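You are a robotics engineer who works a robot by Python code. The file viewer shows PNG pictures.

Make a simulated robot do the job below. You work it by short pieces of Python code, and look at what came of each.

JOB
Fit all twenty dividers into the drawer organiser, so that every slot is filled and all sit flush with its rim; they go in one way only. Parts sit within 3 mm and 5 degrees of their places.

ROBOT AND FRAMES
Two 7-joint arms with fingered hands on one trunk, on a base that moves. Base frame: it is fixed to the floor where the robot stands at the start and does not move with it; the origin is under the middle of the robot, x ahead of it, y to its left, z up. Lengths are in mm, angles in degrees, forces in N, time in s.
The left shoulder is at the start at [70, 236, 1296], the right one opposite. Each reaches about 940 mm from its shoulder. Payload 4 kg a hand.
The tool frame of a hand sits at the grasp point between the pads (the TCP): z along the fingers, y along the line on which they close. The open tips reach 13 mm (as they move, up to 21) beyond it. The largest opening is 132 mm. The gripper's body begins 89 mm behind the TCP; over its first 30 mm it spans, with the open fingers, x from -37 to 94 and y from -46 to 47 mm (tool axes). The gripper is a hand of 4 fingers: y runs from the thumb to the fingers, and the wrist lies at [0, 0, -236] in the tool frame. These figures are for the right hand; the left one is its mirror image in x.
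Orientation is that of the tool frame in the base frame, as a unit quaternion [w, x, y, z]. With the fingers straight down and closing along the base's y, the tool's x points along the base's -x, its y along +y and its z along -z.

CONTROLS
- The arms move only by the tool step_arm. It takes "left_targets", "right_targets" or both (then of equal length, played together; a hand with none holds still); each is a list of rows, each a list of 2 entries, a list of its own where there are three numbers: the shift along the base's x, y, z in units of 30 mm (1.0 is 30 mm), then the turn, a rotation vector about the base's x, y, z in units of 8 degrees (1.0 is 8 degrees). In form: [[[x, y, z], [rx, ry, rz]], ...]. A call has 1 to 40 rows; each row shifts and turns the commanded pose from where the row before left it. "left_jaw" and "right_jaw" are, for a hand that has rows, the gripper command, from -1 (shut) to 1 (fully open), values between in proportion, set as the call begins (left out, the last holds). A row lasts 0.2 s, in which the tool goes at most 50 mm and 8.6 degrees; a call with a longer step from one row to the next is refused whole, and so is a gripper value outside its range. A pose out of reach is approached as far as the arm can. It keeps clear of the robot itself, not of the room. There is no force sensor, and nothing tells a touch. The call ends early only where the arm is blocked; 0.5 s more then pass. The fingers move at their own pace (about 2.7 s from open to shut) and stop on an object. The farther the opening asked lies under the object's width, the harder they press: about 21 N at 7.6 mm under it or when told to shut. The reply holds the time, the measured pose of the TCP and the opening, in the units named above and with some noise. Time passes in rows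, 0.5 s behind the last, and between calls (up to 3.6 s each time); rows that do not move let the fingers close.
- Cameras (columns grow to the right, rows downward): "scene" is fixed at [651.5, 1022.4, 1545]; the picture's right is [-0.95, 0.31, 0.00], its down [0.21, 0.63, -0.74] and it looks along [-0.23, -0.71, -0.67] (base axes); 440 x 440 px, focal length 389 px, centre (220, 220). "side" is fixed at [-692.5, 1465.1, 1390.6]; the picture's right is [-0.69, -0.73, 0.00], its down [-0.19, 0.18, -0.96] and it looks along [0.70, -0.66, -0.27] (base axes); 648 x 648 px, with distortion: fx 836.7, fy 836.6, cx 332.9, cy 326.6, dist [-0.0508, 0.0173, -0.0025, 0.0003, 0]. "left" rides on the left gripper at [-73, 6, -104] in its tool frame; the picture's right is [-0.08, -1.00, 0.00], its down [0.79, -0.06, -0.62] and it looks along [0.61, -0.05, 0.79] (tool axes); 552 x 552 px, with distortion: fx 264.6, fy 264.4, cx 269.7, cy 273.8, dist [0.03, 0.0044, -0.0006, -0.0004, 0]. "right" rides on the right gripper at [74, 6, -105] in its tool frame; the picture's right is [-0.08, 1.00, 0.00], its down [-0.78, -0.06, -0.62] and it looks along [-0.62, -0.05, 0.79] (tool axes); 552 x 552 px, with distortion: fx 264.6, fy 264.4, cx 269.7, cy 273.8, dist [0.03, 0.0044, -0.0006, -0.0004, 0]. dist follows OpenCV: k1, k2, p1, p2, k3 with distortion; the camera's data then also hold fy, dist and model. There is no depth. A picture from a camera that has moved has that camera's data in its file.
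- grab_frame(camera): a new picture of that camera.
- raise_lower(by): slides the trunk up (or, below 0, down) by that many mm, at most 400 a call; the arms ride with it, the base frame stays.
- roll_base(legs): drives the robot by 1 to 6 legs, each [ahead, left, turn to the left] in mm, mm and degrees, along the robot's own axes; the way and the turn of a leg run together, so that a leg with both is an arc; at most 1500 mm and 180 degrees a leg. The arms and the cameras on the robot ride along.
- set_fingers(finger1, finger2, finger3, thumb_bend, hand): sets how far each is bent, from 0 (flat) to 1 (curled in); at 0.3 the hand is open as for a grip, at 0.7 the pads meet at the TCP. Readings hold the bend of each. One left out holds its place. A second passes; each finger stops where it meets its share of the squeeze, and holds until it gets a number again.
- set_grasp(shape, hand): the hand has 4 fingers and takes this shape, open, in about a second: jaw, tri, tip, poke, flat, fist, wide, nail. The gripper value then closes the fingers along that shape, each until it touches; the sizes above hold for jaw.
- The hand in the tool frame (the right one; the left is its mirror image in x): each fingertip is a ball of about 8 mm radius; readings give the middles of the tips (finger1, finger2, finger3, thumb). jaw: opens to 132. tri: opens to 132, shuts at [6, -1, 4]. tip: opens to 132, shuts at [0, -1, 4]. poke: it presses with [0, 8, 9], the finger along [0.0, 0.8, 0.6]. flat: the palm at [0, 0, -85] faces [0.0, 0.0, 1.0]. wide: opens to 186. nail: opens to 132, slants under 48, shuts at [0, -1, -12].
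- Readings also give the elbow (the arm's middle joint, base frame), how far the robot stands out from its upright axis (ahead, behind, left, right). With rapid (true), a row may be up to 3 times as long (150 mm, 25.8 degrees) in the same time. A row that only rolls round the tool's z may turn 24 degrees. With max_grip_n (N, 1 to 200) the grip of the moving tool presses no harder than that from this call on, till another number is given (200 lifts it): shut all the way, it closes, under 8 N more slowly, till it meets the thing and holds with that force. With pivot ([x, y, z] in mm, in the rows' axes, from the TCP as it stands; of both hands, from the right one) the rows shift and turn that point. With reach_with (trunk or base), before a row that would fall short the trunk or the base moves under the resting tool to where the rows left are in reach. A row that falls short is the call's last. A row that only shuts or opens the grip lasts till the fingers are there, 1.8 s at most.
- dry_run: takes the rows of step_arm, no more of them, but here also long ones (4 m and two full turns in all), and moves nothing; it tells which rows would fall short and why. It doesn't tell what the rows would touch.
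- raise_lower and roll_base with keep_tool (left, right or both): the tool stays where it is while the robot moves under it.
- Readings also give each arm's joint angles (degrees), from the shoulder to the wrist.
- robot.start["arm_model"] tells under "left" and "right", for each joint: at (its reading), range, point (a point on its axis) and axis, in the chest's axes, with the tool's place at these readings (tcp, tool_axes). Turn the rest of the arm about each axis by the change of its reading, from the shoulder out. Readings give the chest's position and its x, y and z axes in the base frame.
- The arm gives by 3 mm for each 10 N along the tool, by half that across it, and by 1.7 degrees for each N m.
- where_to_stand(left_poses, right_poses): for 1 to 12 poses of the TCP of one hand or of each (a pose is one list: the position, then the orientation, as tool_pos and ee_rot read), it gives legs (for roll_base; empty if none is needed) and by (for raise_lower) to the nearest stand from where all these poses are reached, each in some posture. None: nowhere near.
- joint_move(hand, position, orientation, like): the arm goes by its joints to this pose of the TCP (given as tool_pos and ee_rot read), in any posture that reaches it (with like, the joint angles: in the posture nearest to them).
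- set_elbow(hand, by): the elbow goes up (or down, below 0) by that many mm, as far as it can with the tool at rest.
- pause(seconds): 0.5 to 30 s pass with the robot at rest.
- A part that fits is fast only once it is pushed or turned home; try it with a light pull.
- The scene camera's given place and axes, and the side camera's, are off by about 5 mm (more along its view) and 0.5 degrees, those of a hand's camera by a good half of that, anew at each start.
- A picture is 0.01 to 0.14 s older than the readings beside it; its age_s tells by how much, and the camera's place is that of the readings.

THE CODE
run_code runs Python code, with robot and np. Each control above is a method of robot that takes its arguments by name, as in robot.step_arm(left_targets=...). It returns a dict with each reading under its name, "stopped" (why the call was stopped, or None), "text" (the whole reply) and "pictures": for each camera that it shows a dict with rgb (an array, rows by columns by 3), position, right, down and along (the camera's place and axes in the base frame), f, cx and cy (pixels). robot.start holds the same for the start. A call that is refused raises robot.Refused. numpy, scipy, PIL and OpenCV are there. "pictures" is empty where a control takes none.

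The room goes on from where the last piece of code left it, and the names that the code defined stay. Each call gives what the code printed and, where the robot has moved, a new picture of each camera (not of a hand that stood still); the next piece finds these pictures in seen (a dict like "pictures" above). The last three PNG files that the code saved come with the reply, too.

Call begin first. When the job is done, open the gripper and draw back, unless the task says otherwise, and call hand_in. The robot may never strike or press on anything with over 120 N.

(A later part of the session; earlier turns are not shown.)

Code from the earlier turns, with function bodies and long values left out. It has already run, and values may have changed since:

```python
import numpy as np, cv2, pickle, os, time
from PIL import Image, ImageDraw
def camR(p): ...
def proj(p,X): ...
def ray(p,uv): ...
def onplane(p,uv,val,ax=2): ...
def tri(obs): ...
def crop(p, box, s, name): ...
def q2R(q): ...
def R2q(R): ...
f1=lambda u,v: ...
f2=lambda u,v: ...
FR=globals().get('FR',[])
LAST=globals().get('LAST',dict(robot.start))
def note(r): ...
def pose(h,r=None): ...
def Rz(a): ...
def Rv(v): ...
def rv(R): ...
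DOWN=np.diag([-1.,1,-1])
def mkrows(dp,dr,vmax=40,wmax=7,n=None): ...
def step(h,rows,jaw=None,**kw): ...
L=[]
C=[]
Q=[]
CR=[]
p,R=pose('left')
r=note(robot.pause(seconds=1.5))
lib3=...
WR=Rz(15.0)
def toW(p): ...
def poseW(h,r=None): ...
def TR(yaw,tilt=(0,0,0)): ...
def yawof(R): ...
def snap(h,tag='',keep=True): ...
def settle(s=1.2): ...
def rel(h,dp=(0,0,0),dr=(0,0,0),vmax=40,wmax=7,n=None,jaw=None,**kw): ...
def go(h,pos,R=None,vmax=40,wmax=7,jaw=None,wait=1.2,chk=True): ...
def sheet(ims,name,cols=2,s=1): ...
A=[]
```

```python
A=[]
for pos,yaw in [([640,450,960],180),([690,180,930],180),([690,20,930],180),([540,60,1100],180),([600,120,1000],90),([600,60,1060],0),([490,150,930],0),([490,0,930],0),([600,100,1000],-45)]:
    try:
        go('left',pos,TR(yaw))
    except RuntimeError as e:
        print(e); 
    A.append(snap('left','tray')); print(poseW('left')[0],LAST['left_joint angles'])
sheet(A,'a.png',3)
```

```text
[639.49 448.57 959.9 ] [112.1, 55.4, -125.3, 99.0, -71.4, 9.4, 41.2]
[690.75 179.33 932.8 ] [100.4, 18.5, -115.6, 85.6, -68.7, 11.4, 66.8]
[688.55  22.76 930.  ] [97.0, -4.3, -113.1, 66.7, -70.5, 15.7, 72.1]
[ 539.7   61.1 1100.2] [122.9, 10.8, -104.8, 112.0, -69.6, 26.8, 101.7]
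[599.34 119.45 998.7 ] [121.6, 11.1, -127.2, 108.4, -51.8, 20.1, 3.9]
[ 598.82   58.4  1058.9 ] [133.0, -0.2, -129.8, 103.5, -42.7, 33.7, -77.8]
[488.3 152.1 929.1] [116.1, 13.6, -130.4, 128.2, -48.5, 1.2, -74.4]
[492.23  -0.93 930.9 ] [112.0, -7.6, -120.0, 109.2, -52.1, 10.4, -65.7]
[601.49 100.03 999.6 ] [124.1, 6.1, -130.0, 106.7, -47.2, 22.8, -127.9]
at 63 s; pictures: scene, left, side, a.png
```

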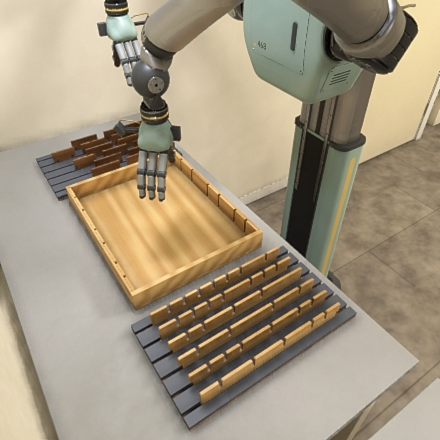

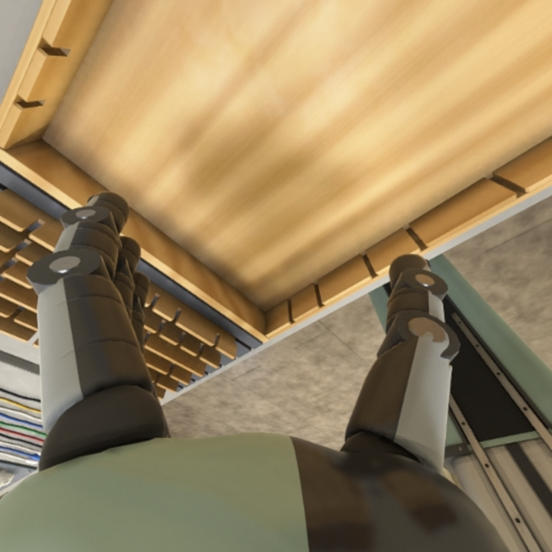

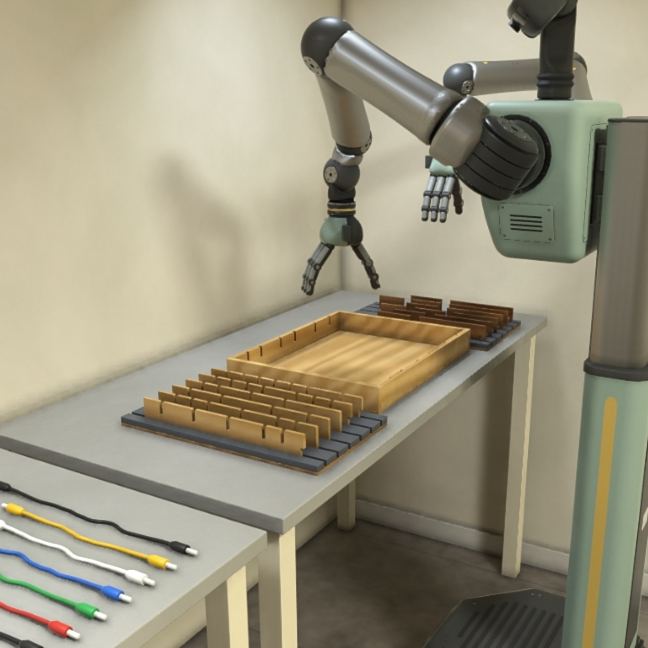

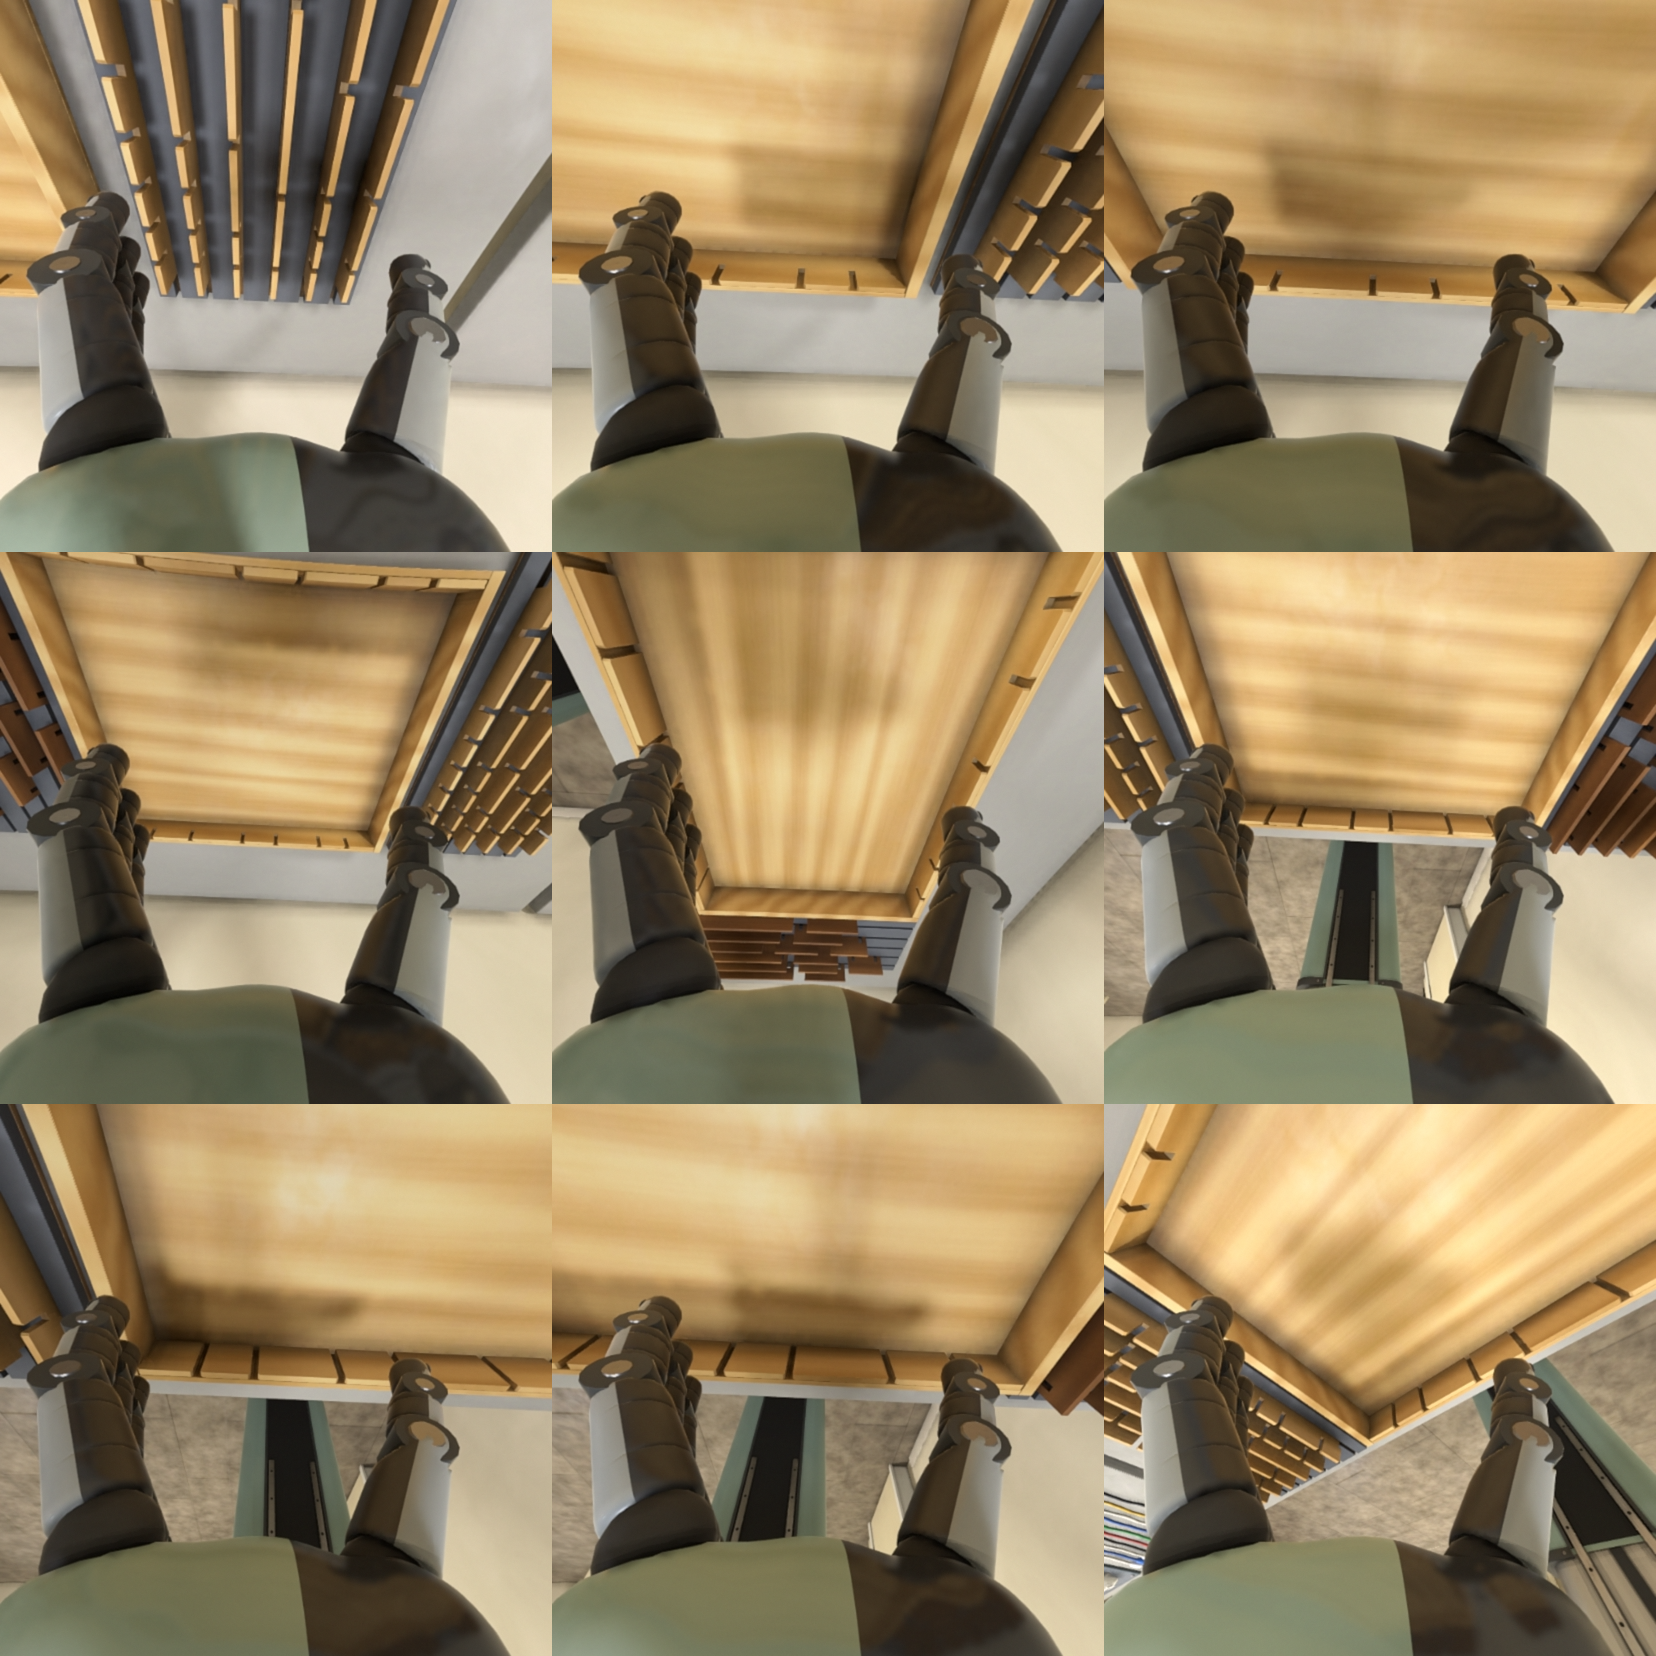

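```python
go('left',[560,420,1100],TR(0))
A=[]
for pos,yaw in [([560,-310,1030],0),([500,-310,940],0),([640,-310,940],0),([520,-380,950],60),([640,-400,950],90),([500,-400,940],110),([620,-310,1020],180),([520,-310,940],180),([680,-310,960],180)]:
    try:
        go('right',pos,TR(yaw))
    except RuntimeError as e:
        print(e); 
    A.append(snap('right','rackR')); print(poseW('right')[0],LAST['right_joint angles'])
sheet(A,'a.png',3)
```

```text
[ 559.88 -312.56 1029.9 ] [138.3, 63.6, -141.5, 118.2, -75.1, 14.0, 47.8]
[ 499.91 -309.95  942.7 ] [120.6, 75.6, -133.3, 126.4, -74.4, -2.1, 47.7]
[ 640.39 -308.04  939.8 ] [108.1, 55.7, -125.1, 97.7, -69.0, 7.5, 40.8]
[ 517.51 -380.3   948.4 ] [121.1, 81.1, -131.5, 115.5, -78.2, -0.4, -27.4]
[ 641.71 -398.57  950.6 ] [112.9, 61.3, -130.8, 89.2, -69.2, 10.9, -63.7]
[ 500.96 -401.85  938.9 ] [121.3, 86.0, -130.9, 115.0, -80.5, -2.3, -81.6]
[ 620.1  -310.37 1021.2 ] [119.5, 60.1, -123.0, 104.7, -79.3, 11.8, -138.2]
[ 519.79 -308.03  939.8 ] [115.6, 72.7, -128.7, 122.8, -74.0, -1.6, -132.4]
[ 679.74 -308.03  956.6 ] [109.1, 50.5, -125.1, 89.1, -69.8, 12.1, -142.7]
at 93 s; pictures: scene, right, left, side, a.png
```

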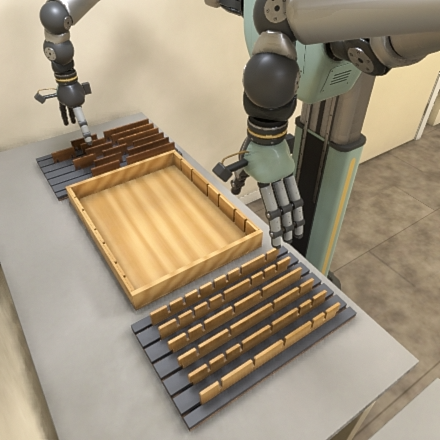

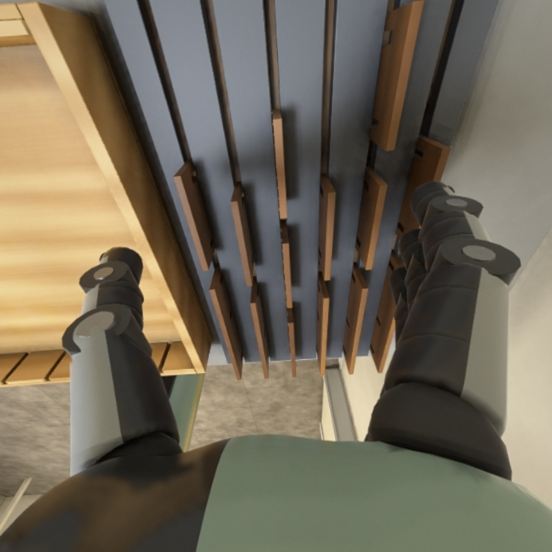

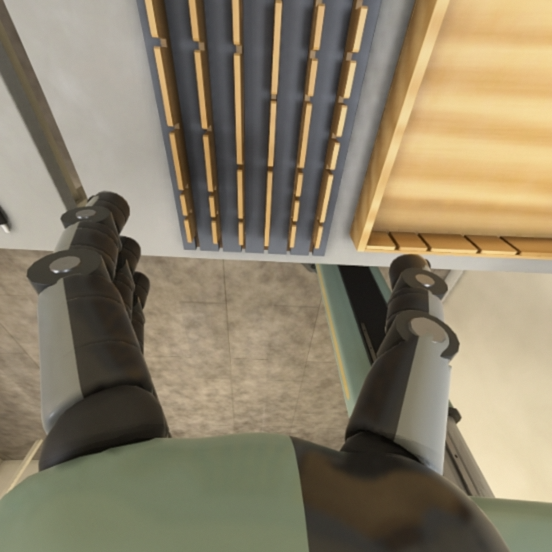

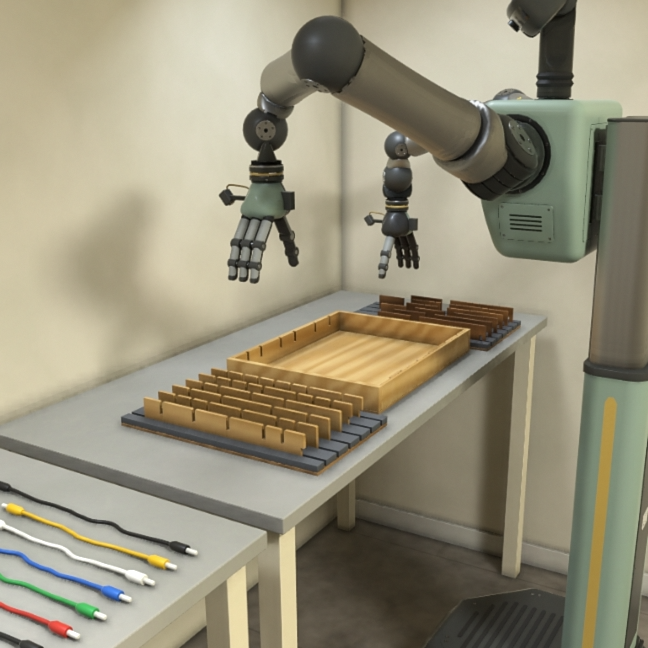

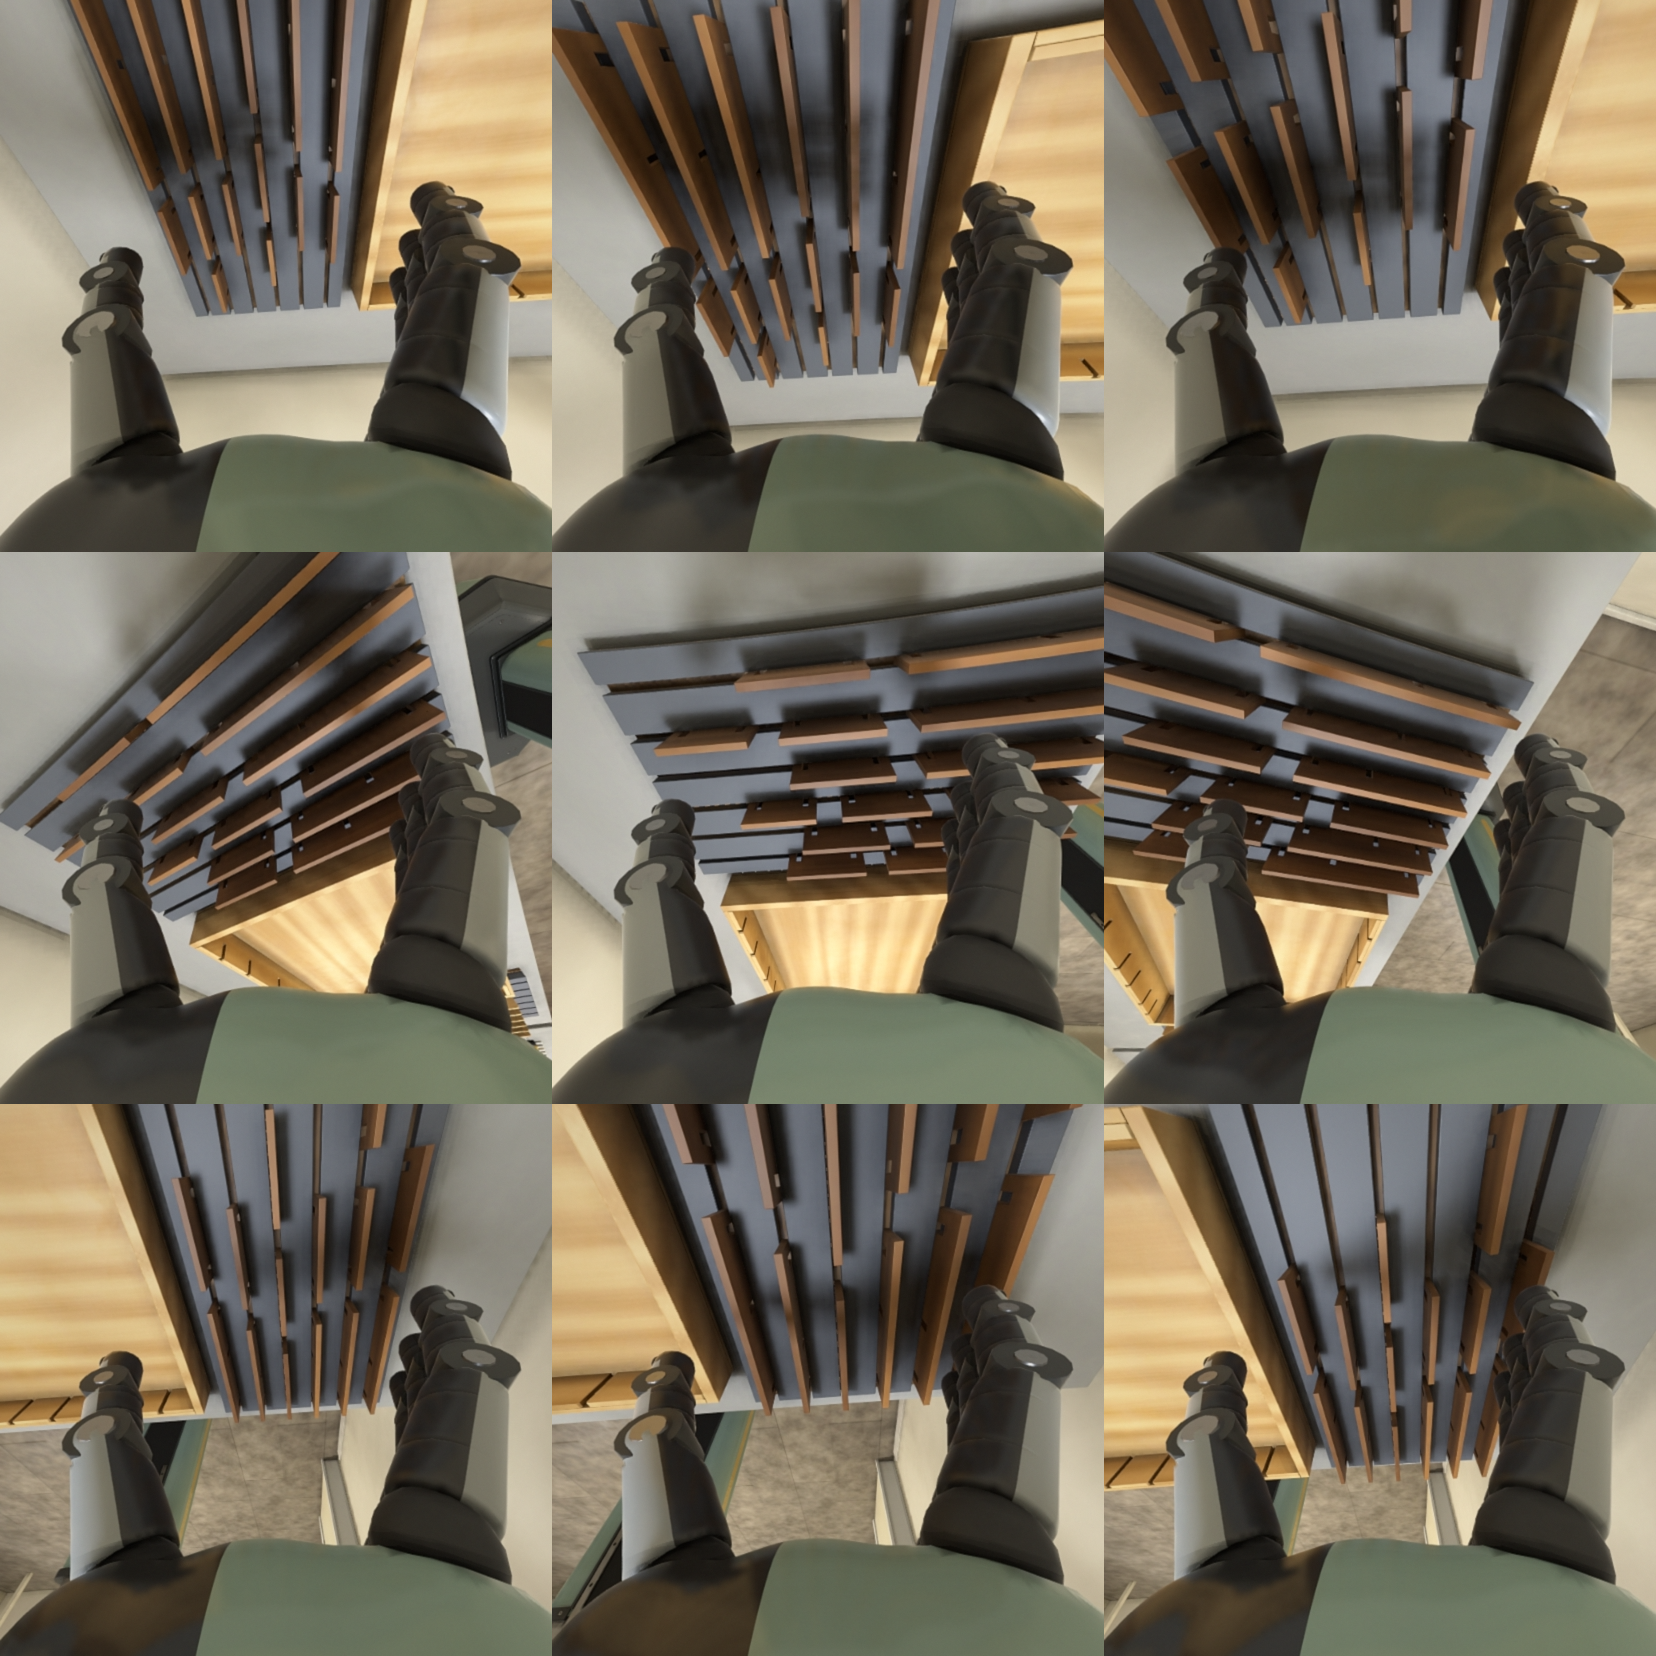

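```python
lib4 = r'''
def warp(p,O,ea,eb,ra,rb,s=2.0):
    """image of plane O+a*ea+b*eb, a to the right, b downward; s px per mm"""
    a=np.arange(ra[0],ra[1],1/s); b=np.arange(rb[0],rb[1],1/s)
    X=np.asarray(O,float)+a[None,:,None]*np.asarray(ea,float)+b[:,None,None]*np.asarray(eb,float)
    uv=proj(p,X).astype(np.float32)
    c=(X-p['position'])@camR(p); bad=(c[...,2]<5)|(np.hypot(c[...,0],c[...,1])>1.7*c[...,2])
    uv[bad]=-10
    return cv2.remap(p['rgb'],uv[...,0],uv[...,1],cv2.INTER_CUBIC)
def ticks(im,ra,rb,s,st=20,sa=1,sb=1,col=(0,255,255),grid=False):
    im=Image.fromarray(im) if isinstance(im,np.ndarray) else im; d=ImageDraw.Draw(im)
    for a in np.arange(np.ceil(ra[0]/st)*st,ra[1],st):
        x=(a-ra[0])*s; d.line([x,0,x,im.height if grid else 8],fill=col); d.text((x+2,8),'%g'%(a*sa),fill=col)
    for b in np.arange(np.ceil(rb[0]/st)*st,rb[1],st):
        y=(b-rb[0])*s; d.line([0,y,im.width if grid else 8,y],fill=col); d.text((10,y-4),'%g'%(b*sb),fill=col)
    return im
def top(p,z,ru,rv_,s=2.0,st=20,grid=False):
    """u to the right, v upward"""
    im=warp(p,[0,0,z],[1,0,0],[0,-1,0],ru,(-rv_[1],-rv_[0]),s)
    return ticks(im,ru,(-rv_[1],-rv_[0]),s,st,1,-1,grid=grid)
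def front(p,v,ru,rz,s=3.0,st=20):
    im=warp(p,[0,v,0],[1,0,0],[0,0,-1],ru,(-rz[1],-rz[0]),s)
    return ticks(im,ru,(-rz[1],-rz[0]),s,st,1,-1)
'''
open('lib4.py','w').write(lib4); exec(lib4)
for f in FR: print(f['id'],f['cam'],f['tag'],f['position'])
sheet([top(FR[i],859,(380,800),(320,580),2) for i in (0,4,2,3)],'a.png',2)
sheet([top(FR[i],859,(400,800),(-200,300),1.6) for i in (9,11)],'b.png',2)
sheet([top(FR[i],859,(380,800),(-440,-180),2) for i in (15,21,19,20)],'c.png',2)
```

```text
0 left rackL [ 713.16  456.16 1112.8 ]
1 left rackL [ 594.11  457.32 1044.  ]
2 left rackL [ 632.06  605.13 1054.3 ]
3 left rackL [ 560.89  621.2  1054.3 ]
4 left rackL [ 444.24  442.4  1112.4 ]
5 left rackL [ 569.45  444.88 1042.3 ]
6 left tray [ 566.15  443.38 1063.  ]
7 left tray [ 618.69  171.2  1035.8 ]
8 left tray [ 615.87   16.56 1032.5 ]
9 left tray [ 465.36   55.65 1202.1 ]
10 left tray [ 593.58  192.63 1100.8 ]
11 left tray [ 671.59   64.17 1164.3 ]
12 left tray [ 561.27  157.81 1033.1 ]
13 left tray [ 566.77    3.32 1033.8 ]
14 left tray [ 655.96   51.79 1103.7 ]
15 right rackR [ 484.94 -305.94 1135.5 ]
16 right rackR [ 426.   -305.67 1046.2 ]
17 right rackR [ 566.34 -300.83 1043.7 ]
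18 right rackR [ 476.95 -442.01 1052.1 ]
19 right rackR [ 634.78 -473.11 1054.5 ]
20 right rackR [ 521.78 -473.69 1045.3 ]
21 right rackR [ 693.19 -315.77 1125.7 ]
22 right rackR [ 594.95 -313.05 1043.9 ]
23 right rackR [ 754.15 -314.3  1060.6 ]
at 93 s; pictures: a.png, b.png, c.png
```

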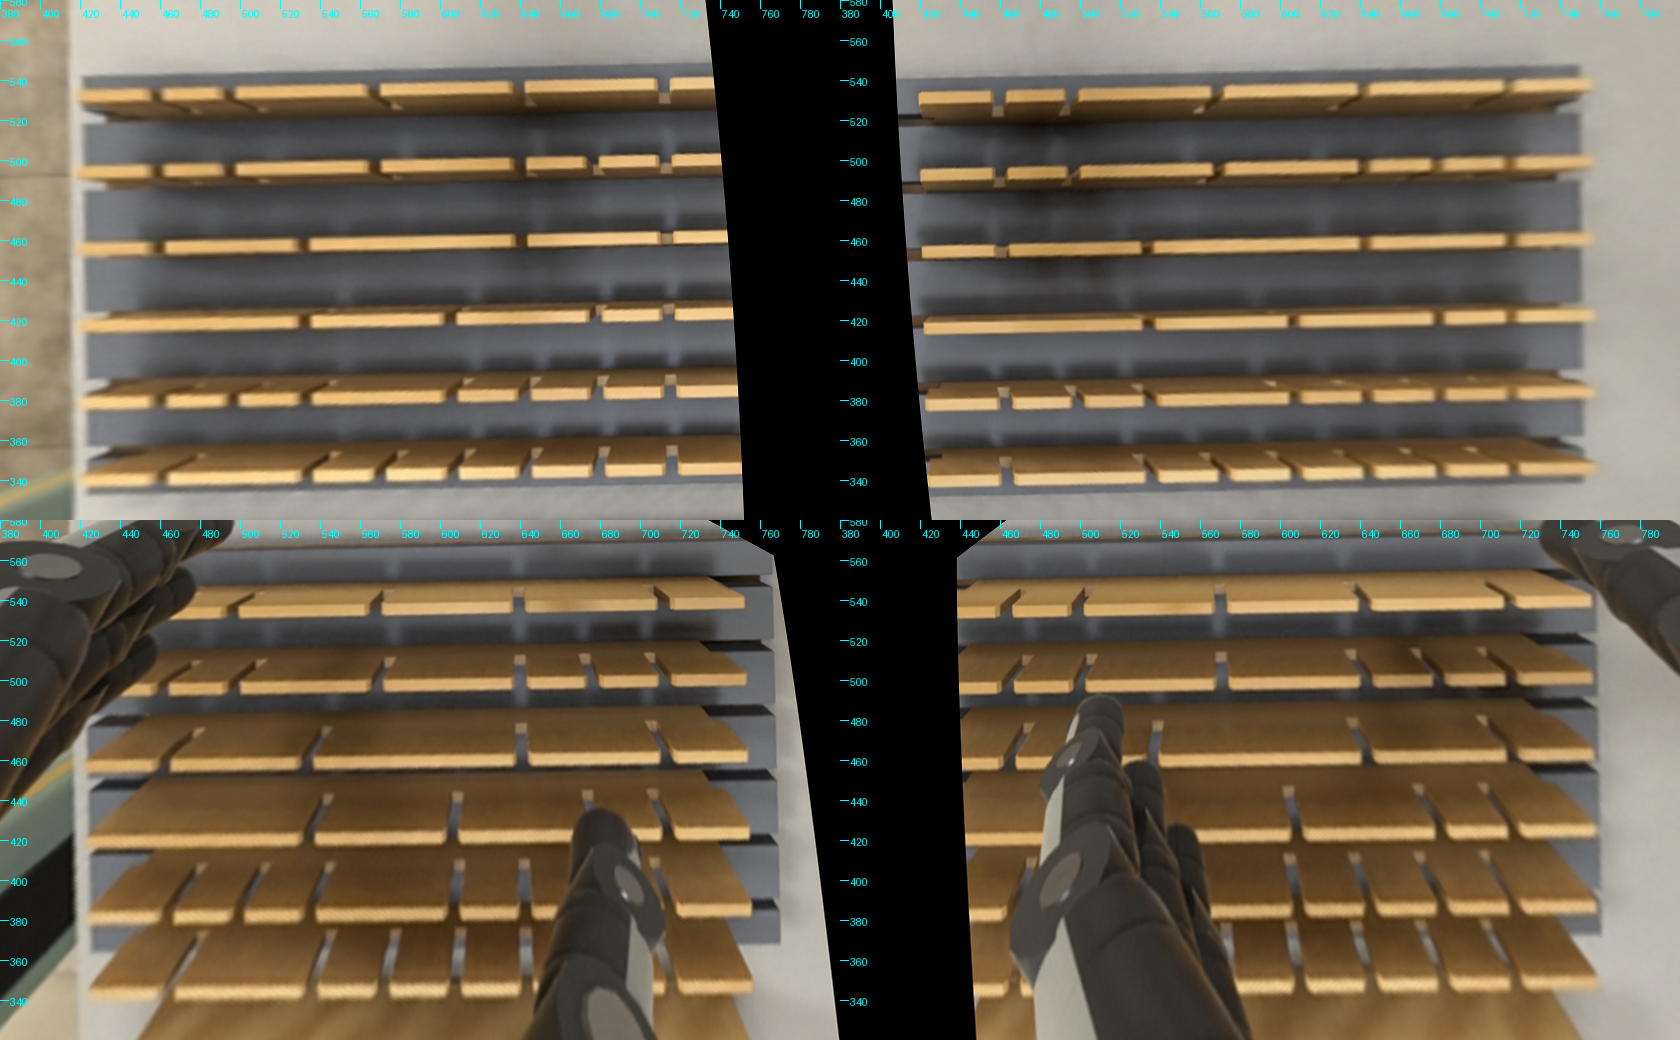

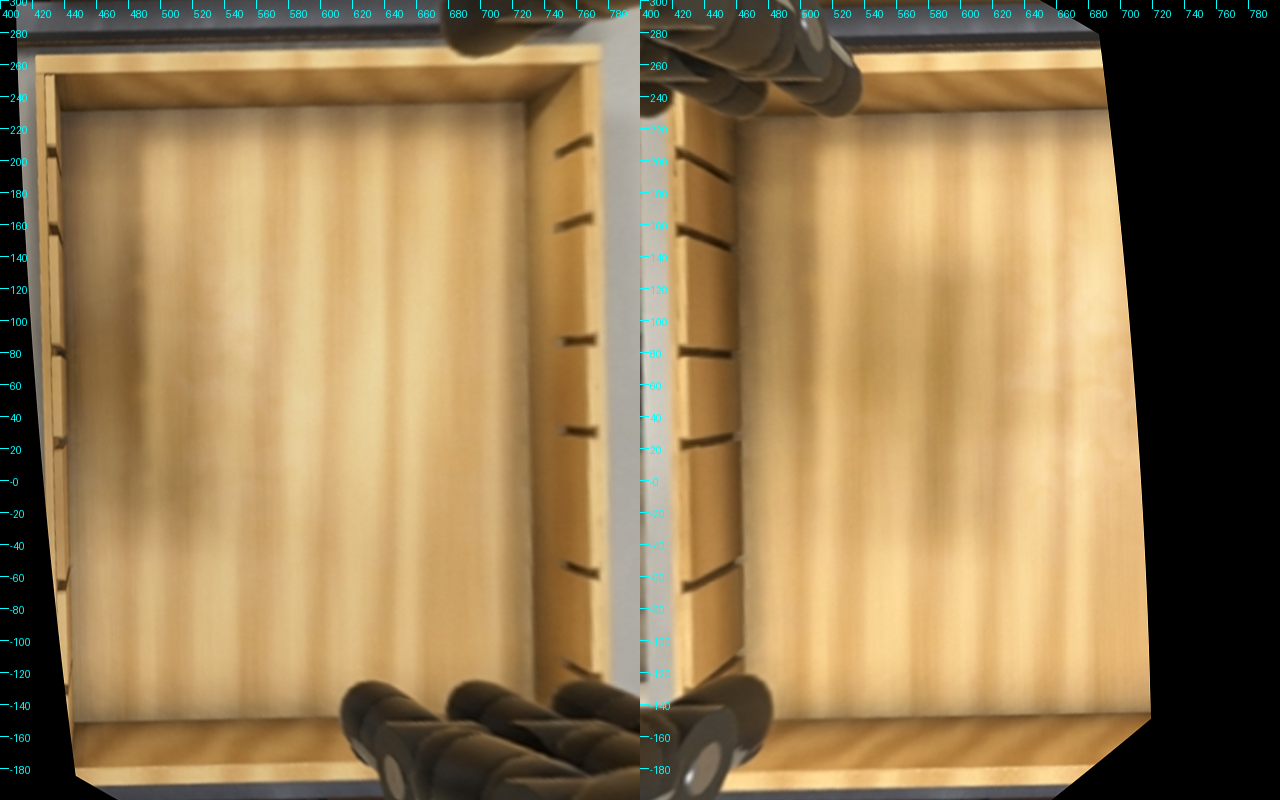

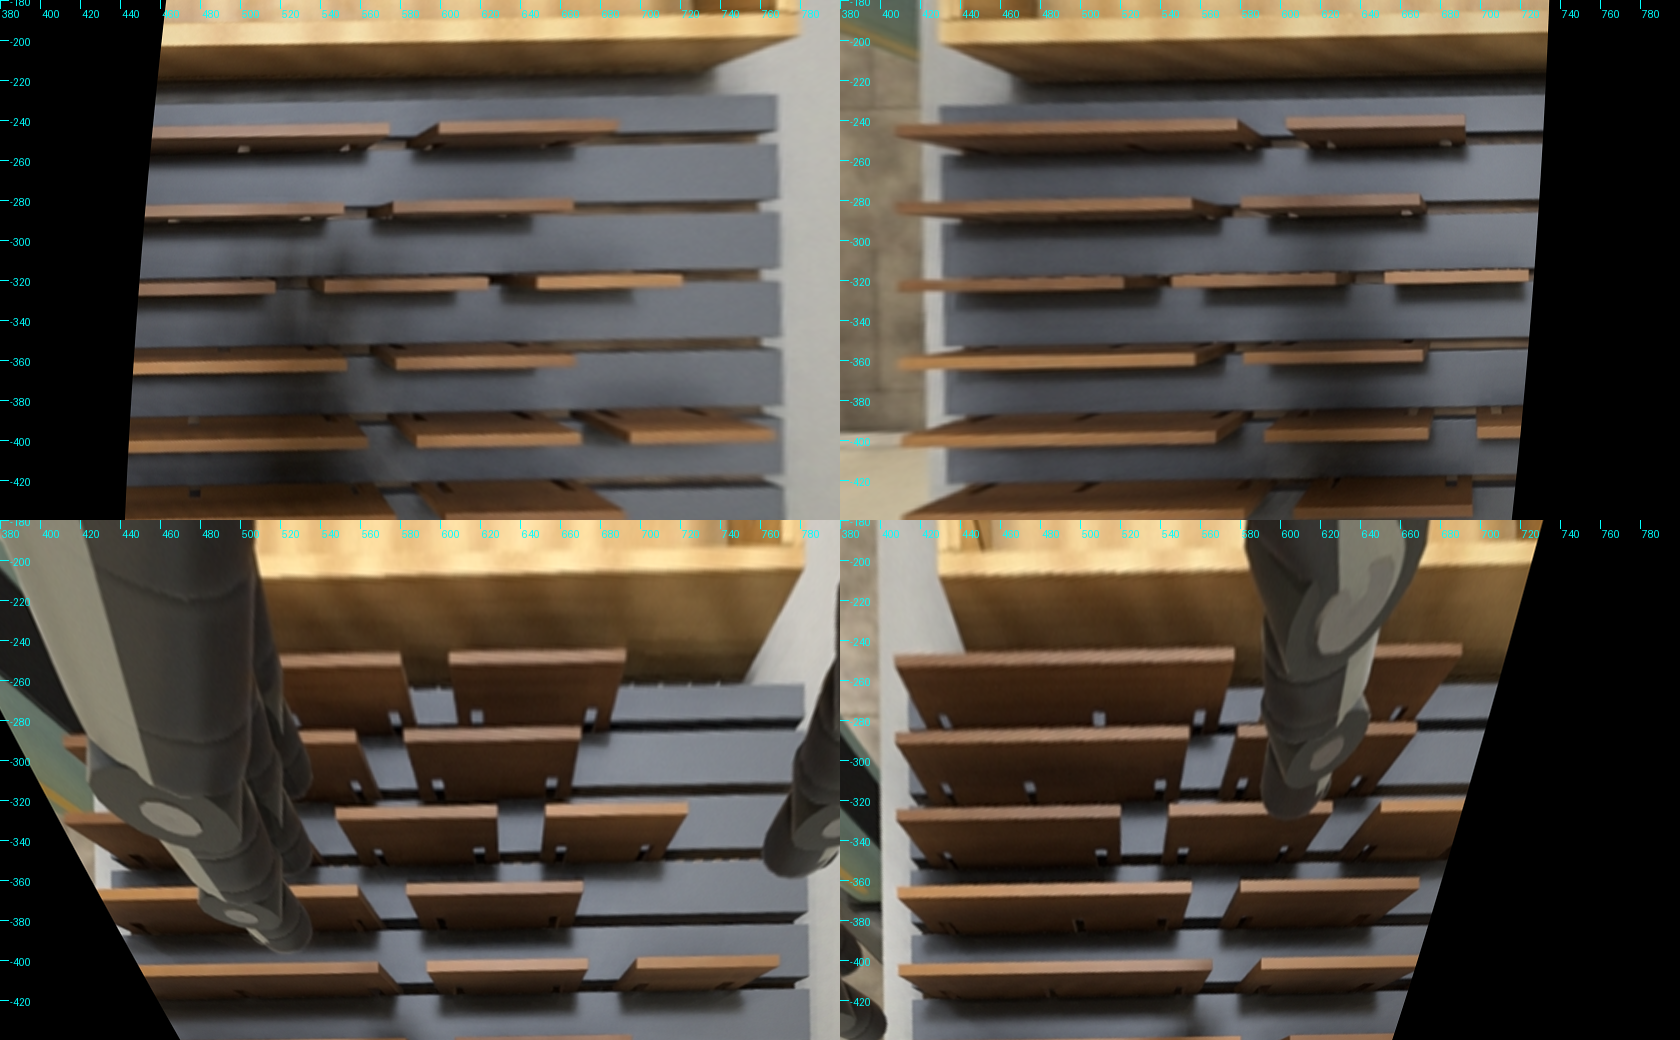

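```python
A=[]
for pos,yaw in [([520,-440,930],90),([640,-440,930],90),([560,-470,1000],90),([500,-60,900],180),([400,-60,900],180),([560,60,1060],180),([560,0,1000],90),([540,40,1080],0),([700,-80,930],0)]:
    try:
        go('right',pos,TR(yaw))
    except RuntimeError as e:
        print(e); 
    A.append(snap('right','mix')); print(A[-1]['id'],poseW('right')[0],LAST['right_joint angles'])
sheet(A,'a.png',3)
```

```text
24 [ 521.41 -442.22  934.8 ] [111.2, 85.3, -120.9, 105.6, -80.0, -1.3, -69.9]
25 [ 638.09 -441.81  927.7 ] [105.9, 64.8, -123.4, 82.3, -71.6, 9.0, -73.0]
26 [ 561.93 -471.82 1001.8 ] [127.2, 78.2, -131.4, 95.1, -84.6, 6.5, -75.0]
go fell short [496.23 -54.39 900.4 ] 6.8 0.3 clock: 105.8
left_tool_pos: [429.8, 551.5, 1100.5]
left_ee_rot: [-0.003, -0.128, 0.992, -0.001]
left_grip_width: 131.9
left_shape: jaw
left_bend: [0.3, 0.3, 0.3, 0.3]
left_fingertips: [[-23.5, 74.3, 5.4], [0.1, 74.2, 4.2], [22.8, 74.4, 5.4], [-0.2, -76.5, 3.5]]
left_joint angles: [144.2, 57.9, -136.6, 120.0, -79.1, 23.5, -127.5]
left_elbow: [160.3, 653.8, 1447.1]
right_tool_pos: [493.5, 76.1, 900.
27 [496.23 -54.39 900.4 ] [100.3, 29.3, -119.7, 127.0, -65.0, -7.3, -85.7]
28 [402.11 -62.19 899.6 ] [98.9, 26.9, -121.6, 142.5, -65.9, -16.2, -70.2]
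29 [ 560.33   60.02 1059.8 ] [119.0, 13.4, -108.6, 111.7, -68.7, 21.4, -82.1]
30 [ 561.18   -0.15 1000.2 ] [110.6, 22.3, -110.7, 116.3, -70.5, 11.6, 2.9]
31 [ 538.08   41.14 1077.6 ] [122.5, 16.6, -108.1, 117.5, -68.6, 23.7, 100.8]
32 [700.92 -82.52 931.4 ] [105.9, 21.8, -125.8, 87.7, -60.7, 15.5, 65.8]
at 124 s; pictures: scene, right, side, a.png
```

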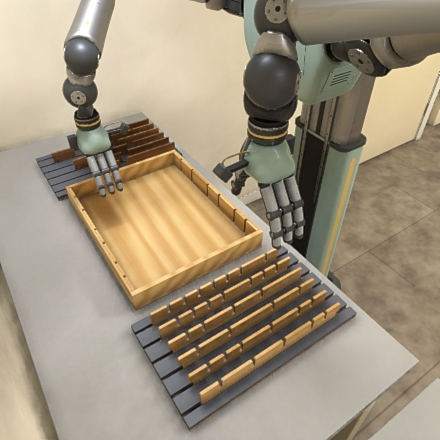

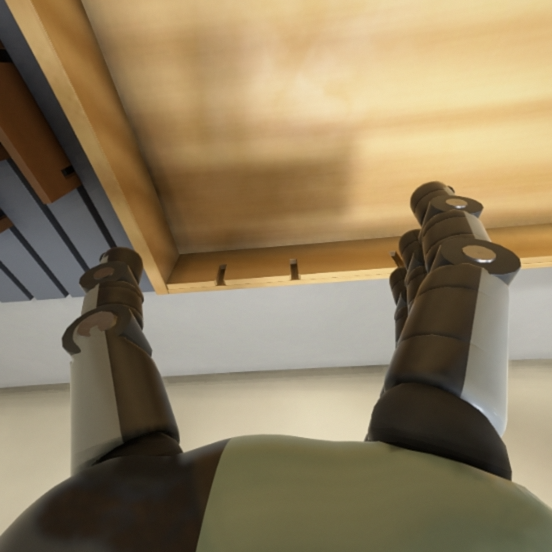

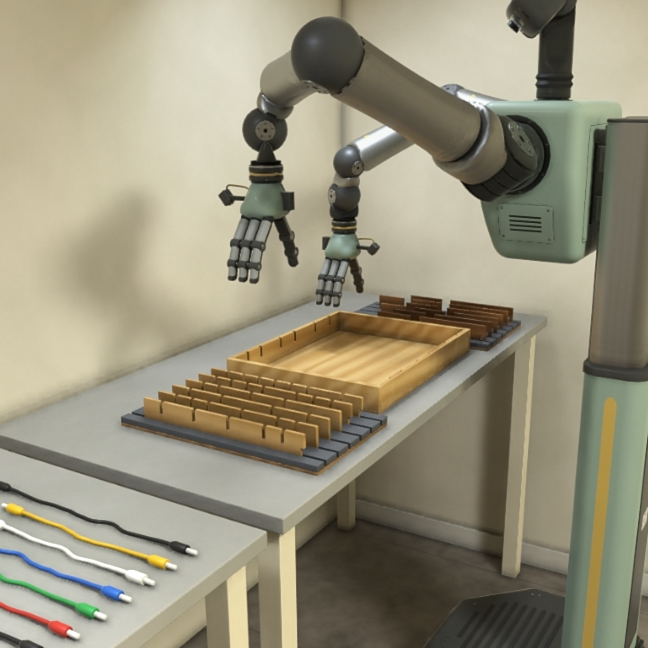

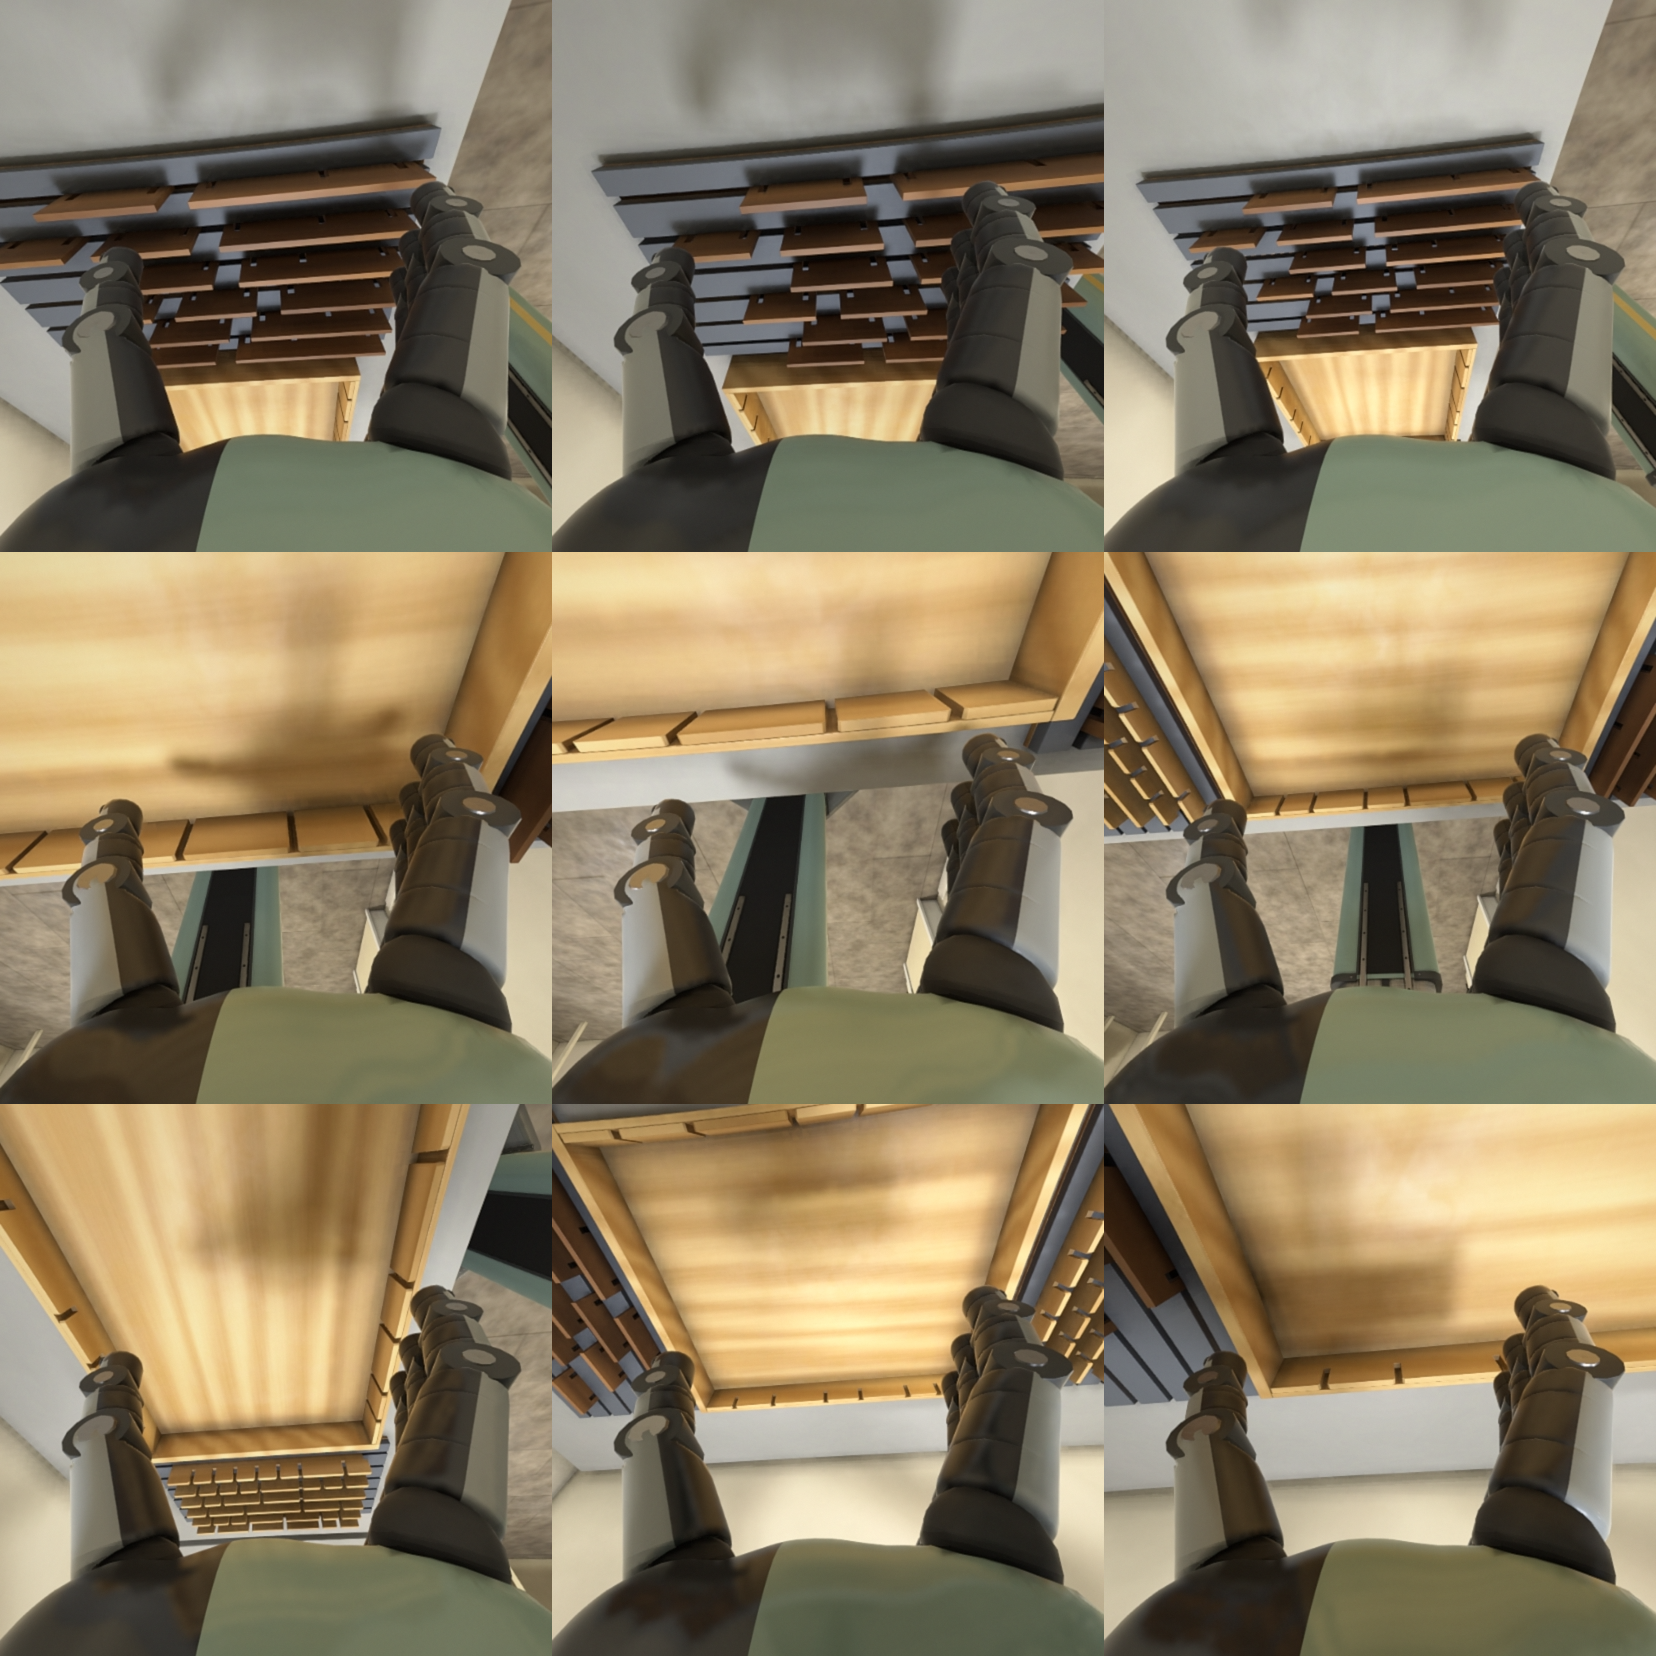

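```python
crop(FR[28],(240,110,540,200),5,'a.png')
crop(FR[1],(300,30,520,230),6,'b.png')
sheet([top(FR[i],859,(380,800),(-460,-220),2) for i in (24,25,26,22)],'c.png',2)
```

```text
at 124 s; pictures: a.png, b.png, c.png
```

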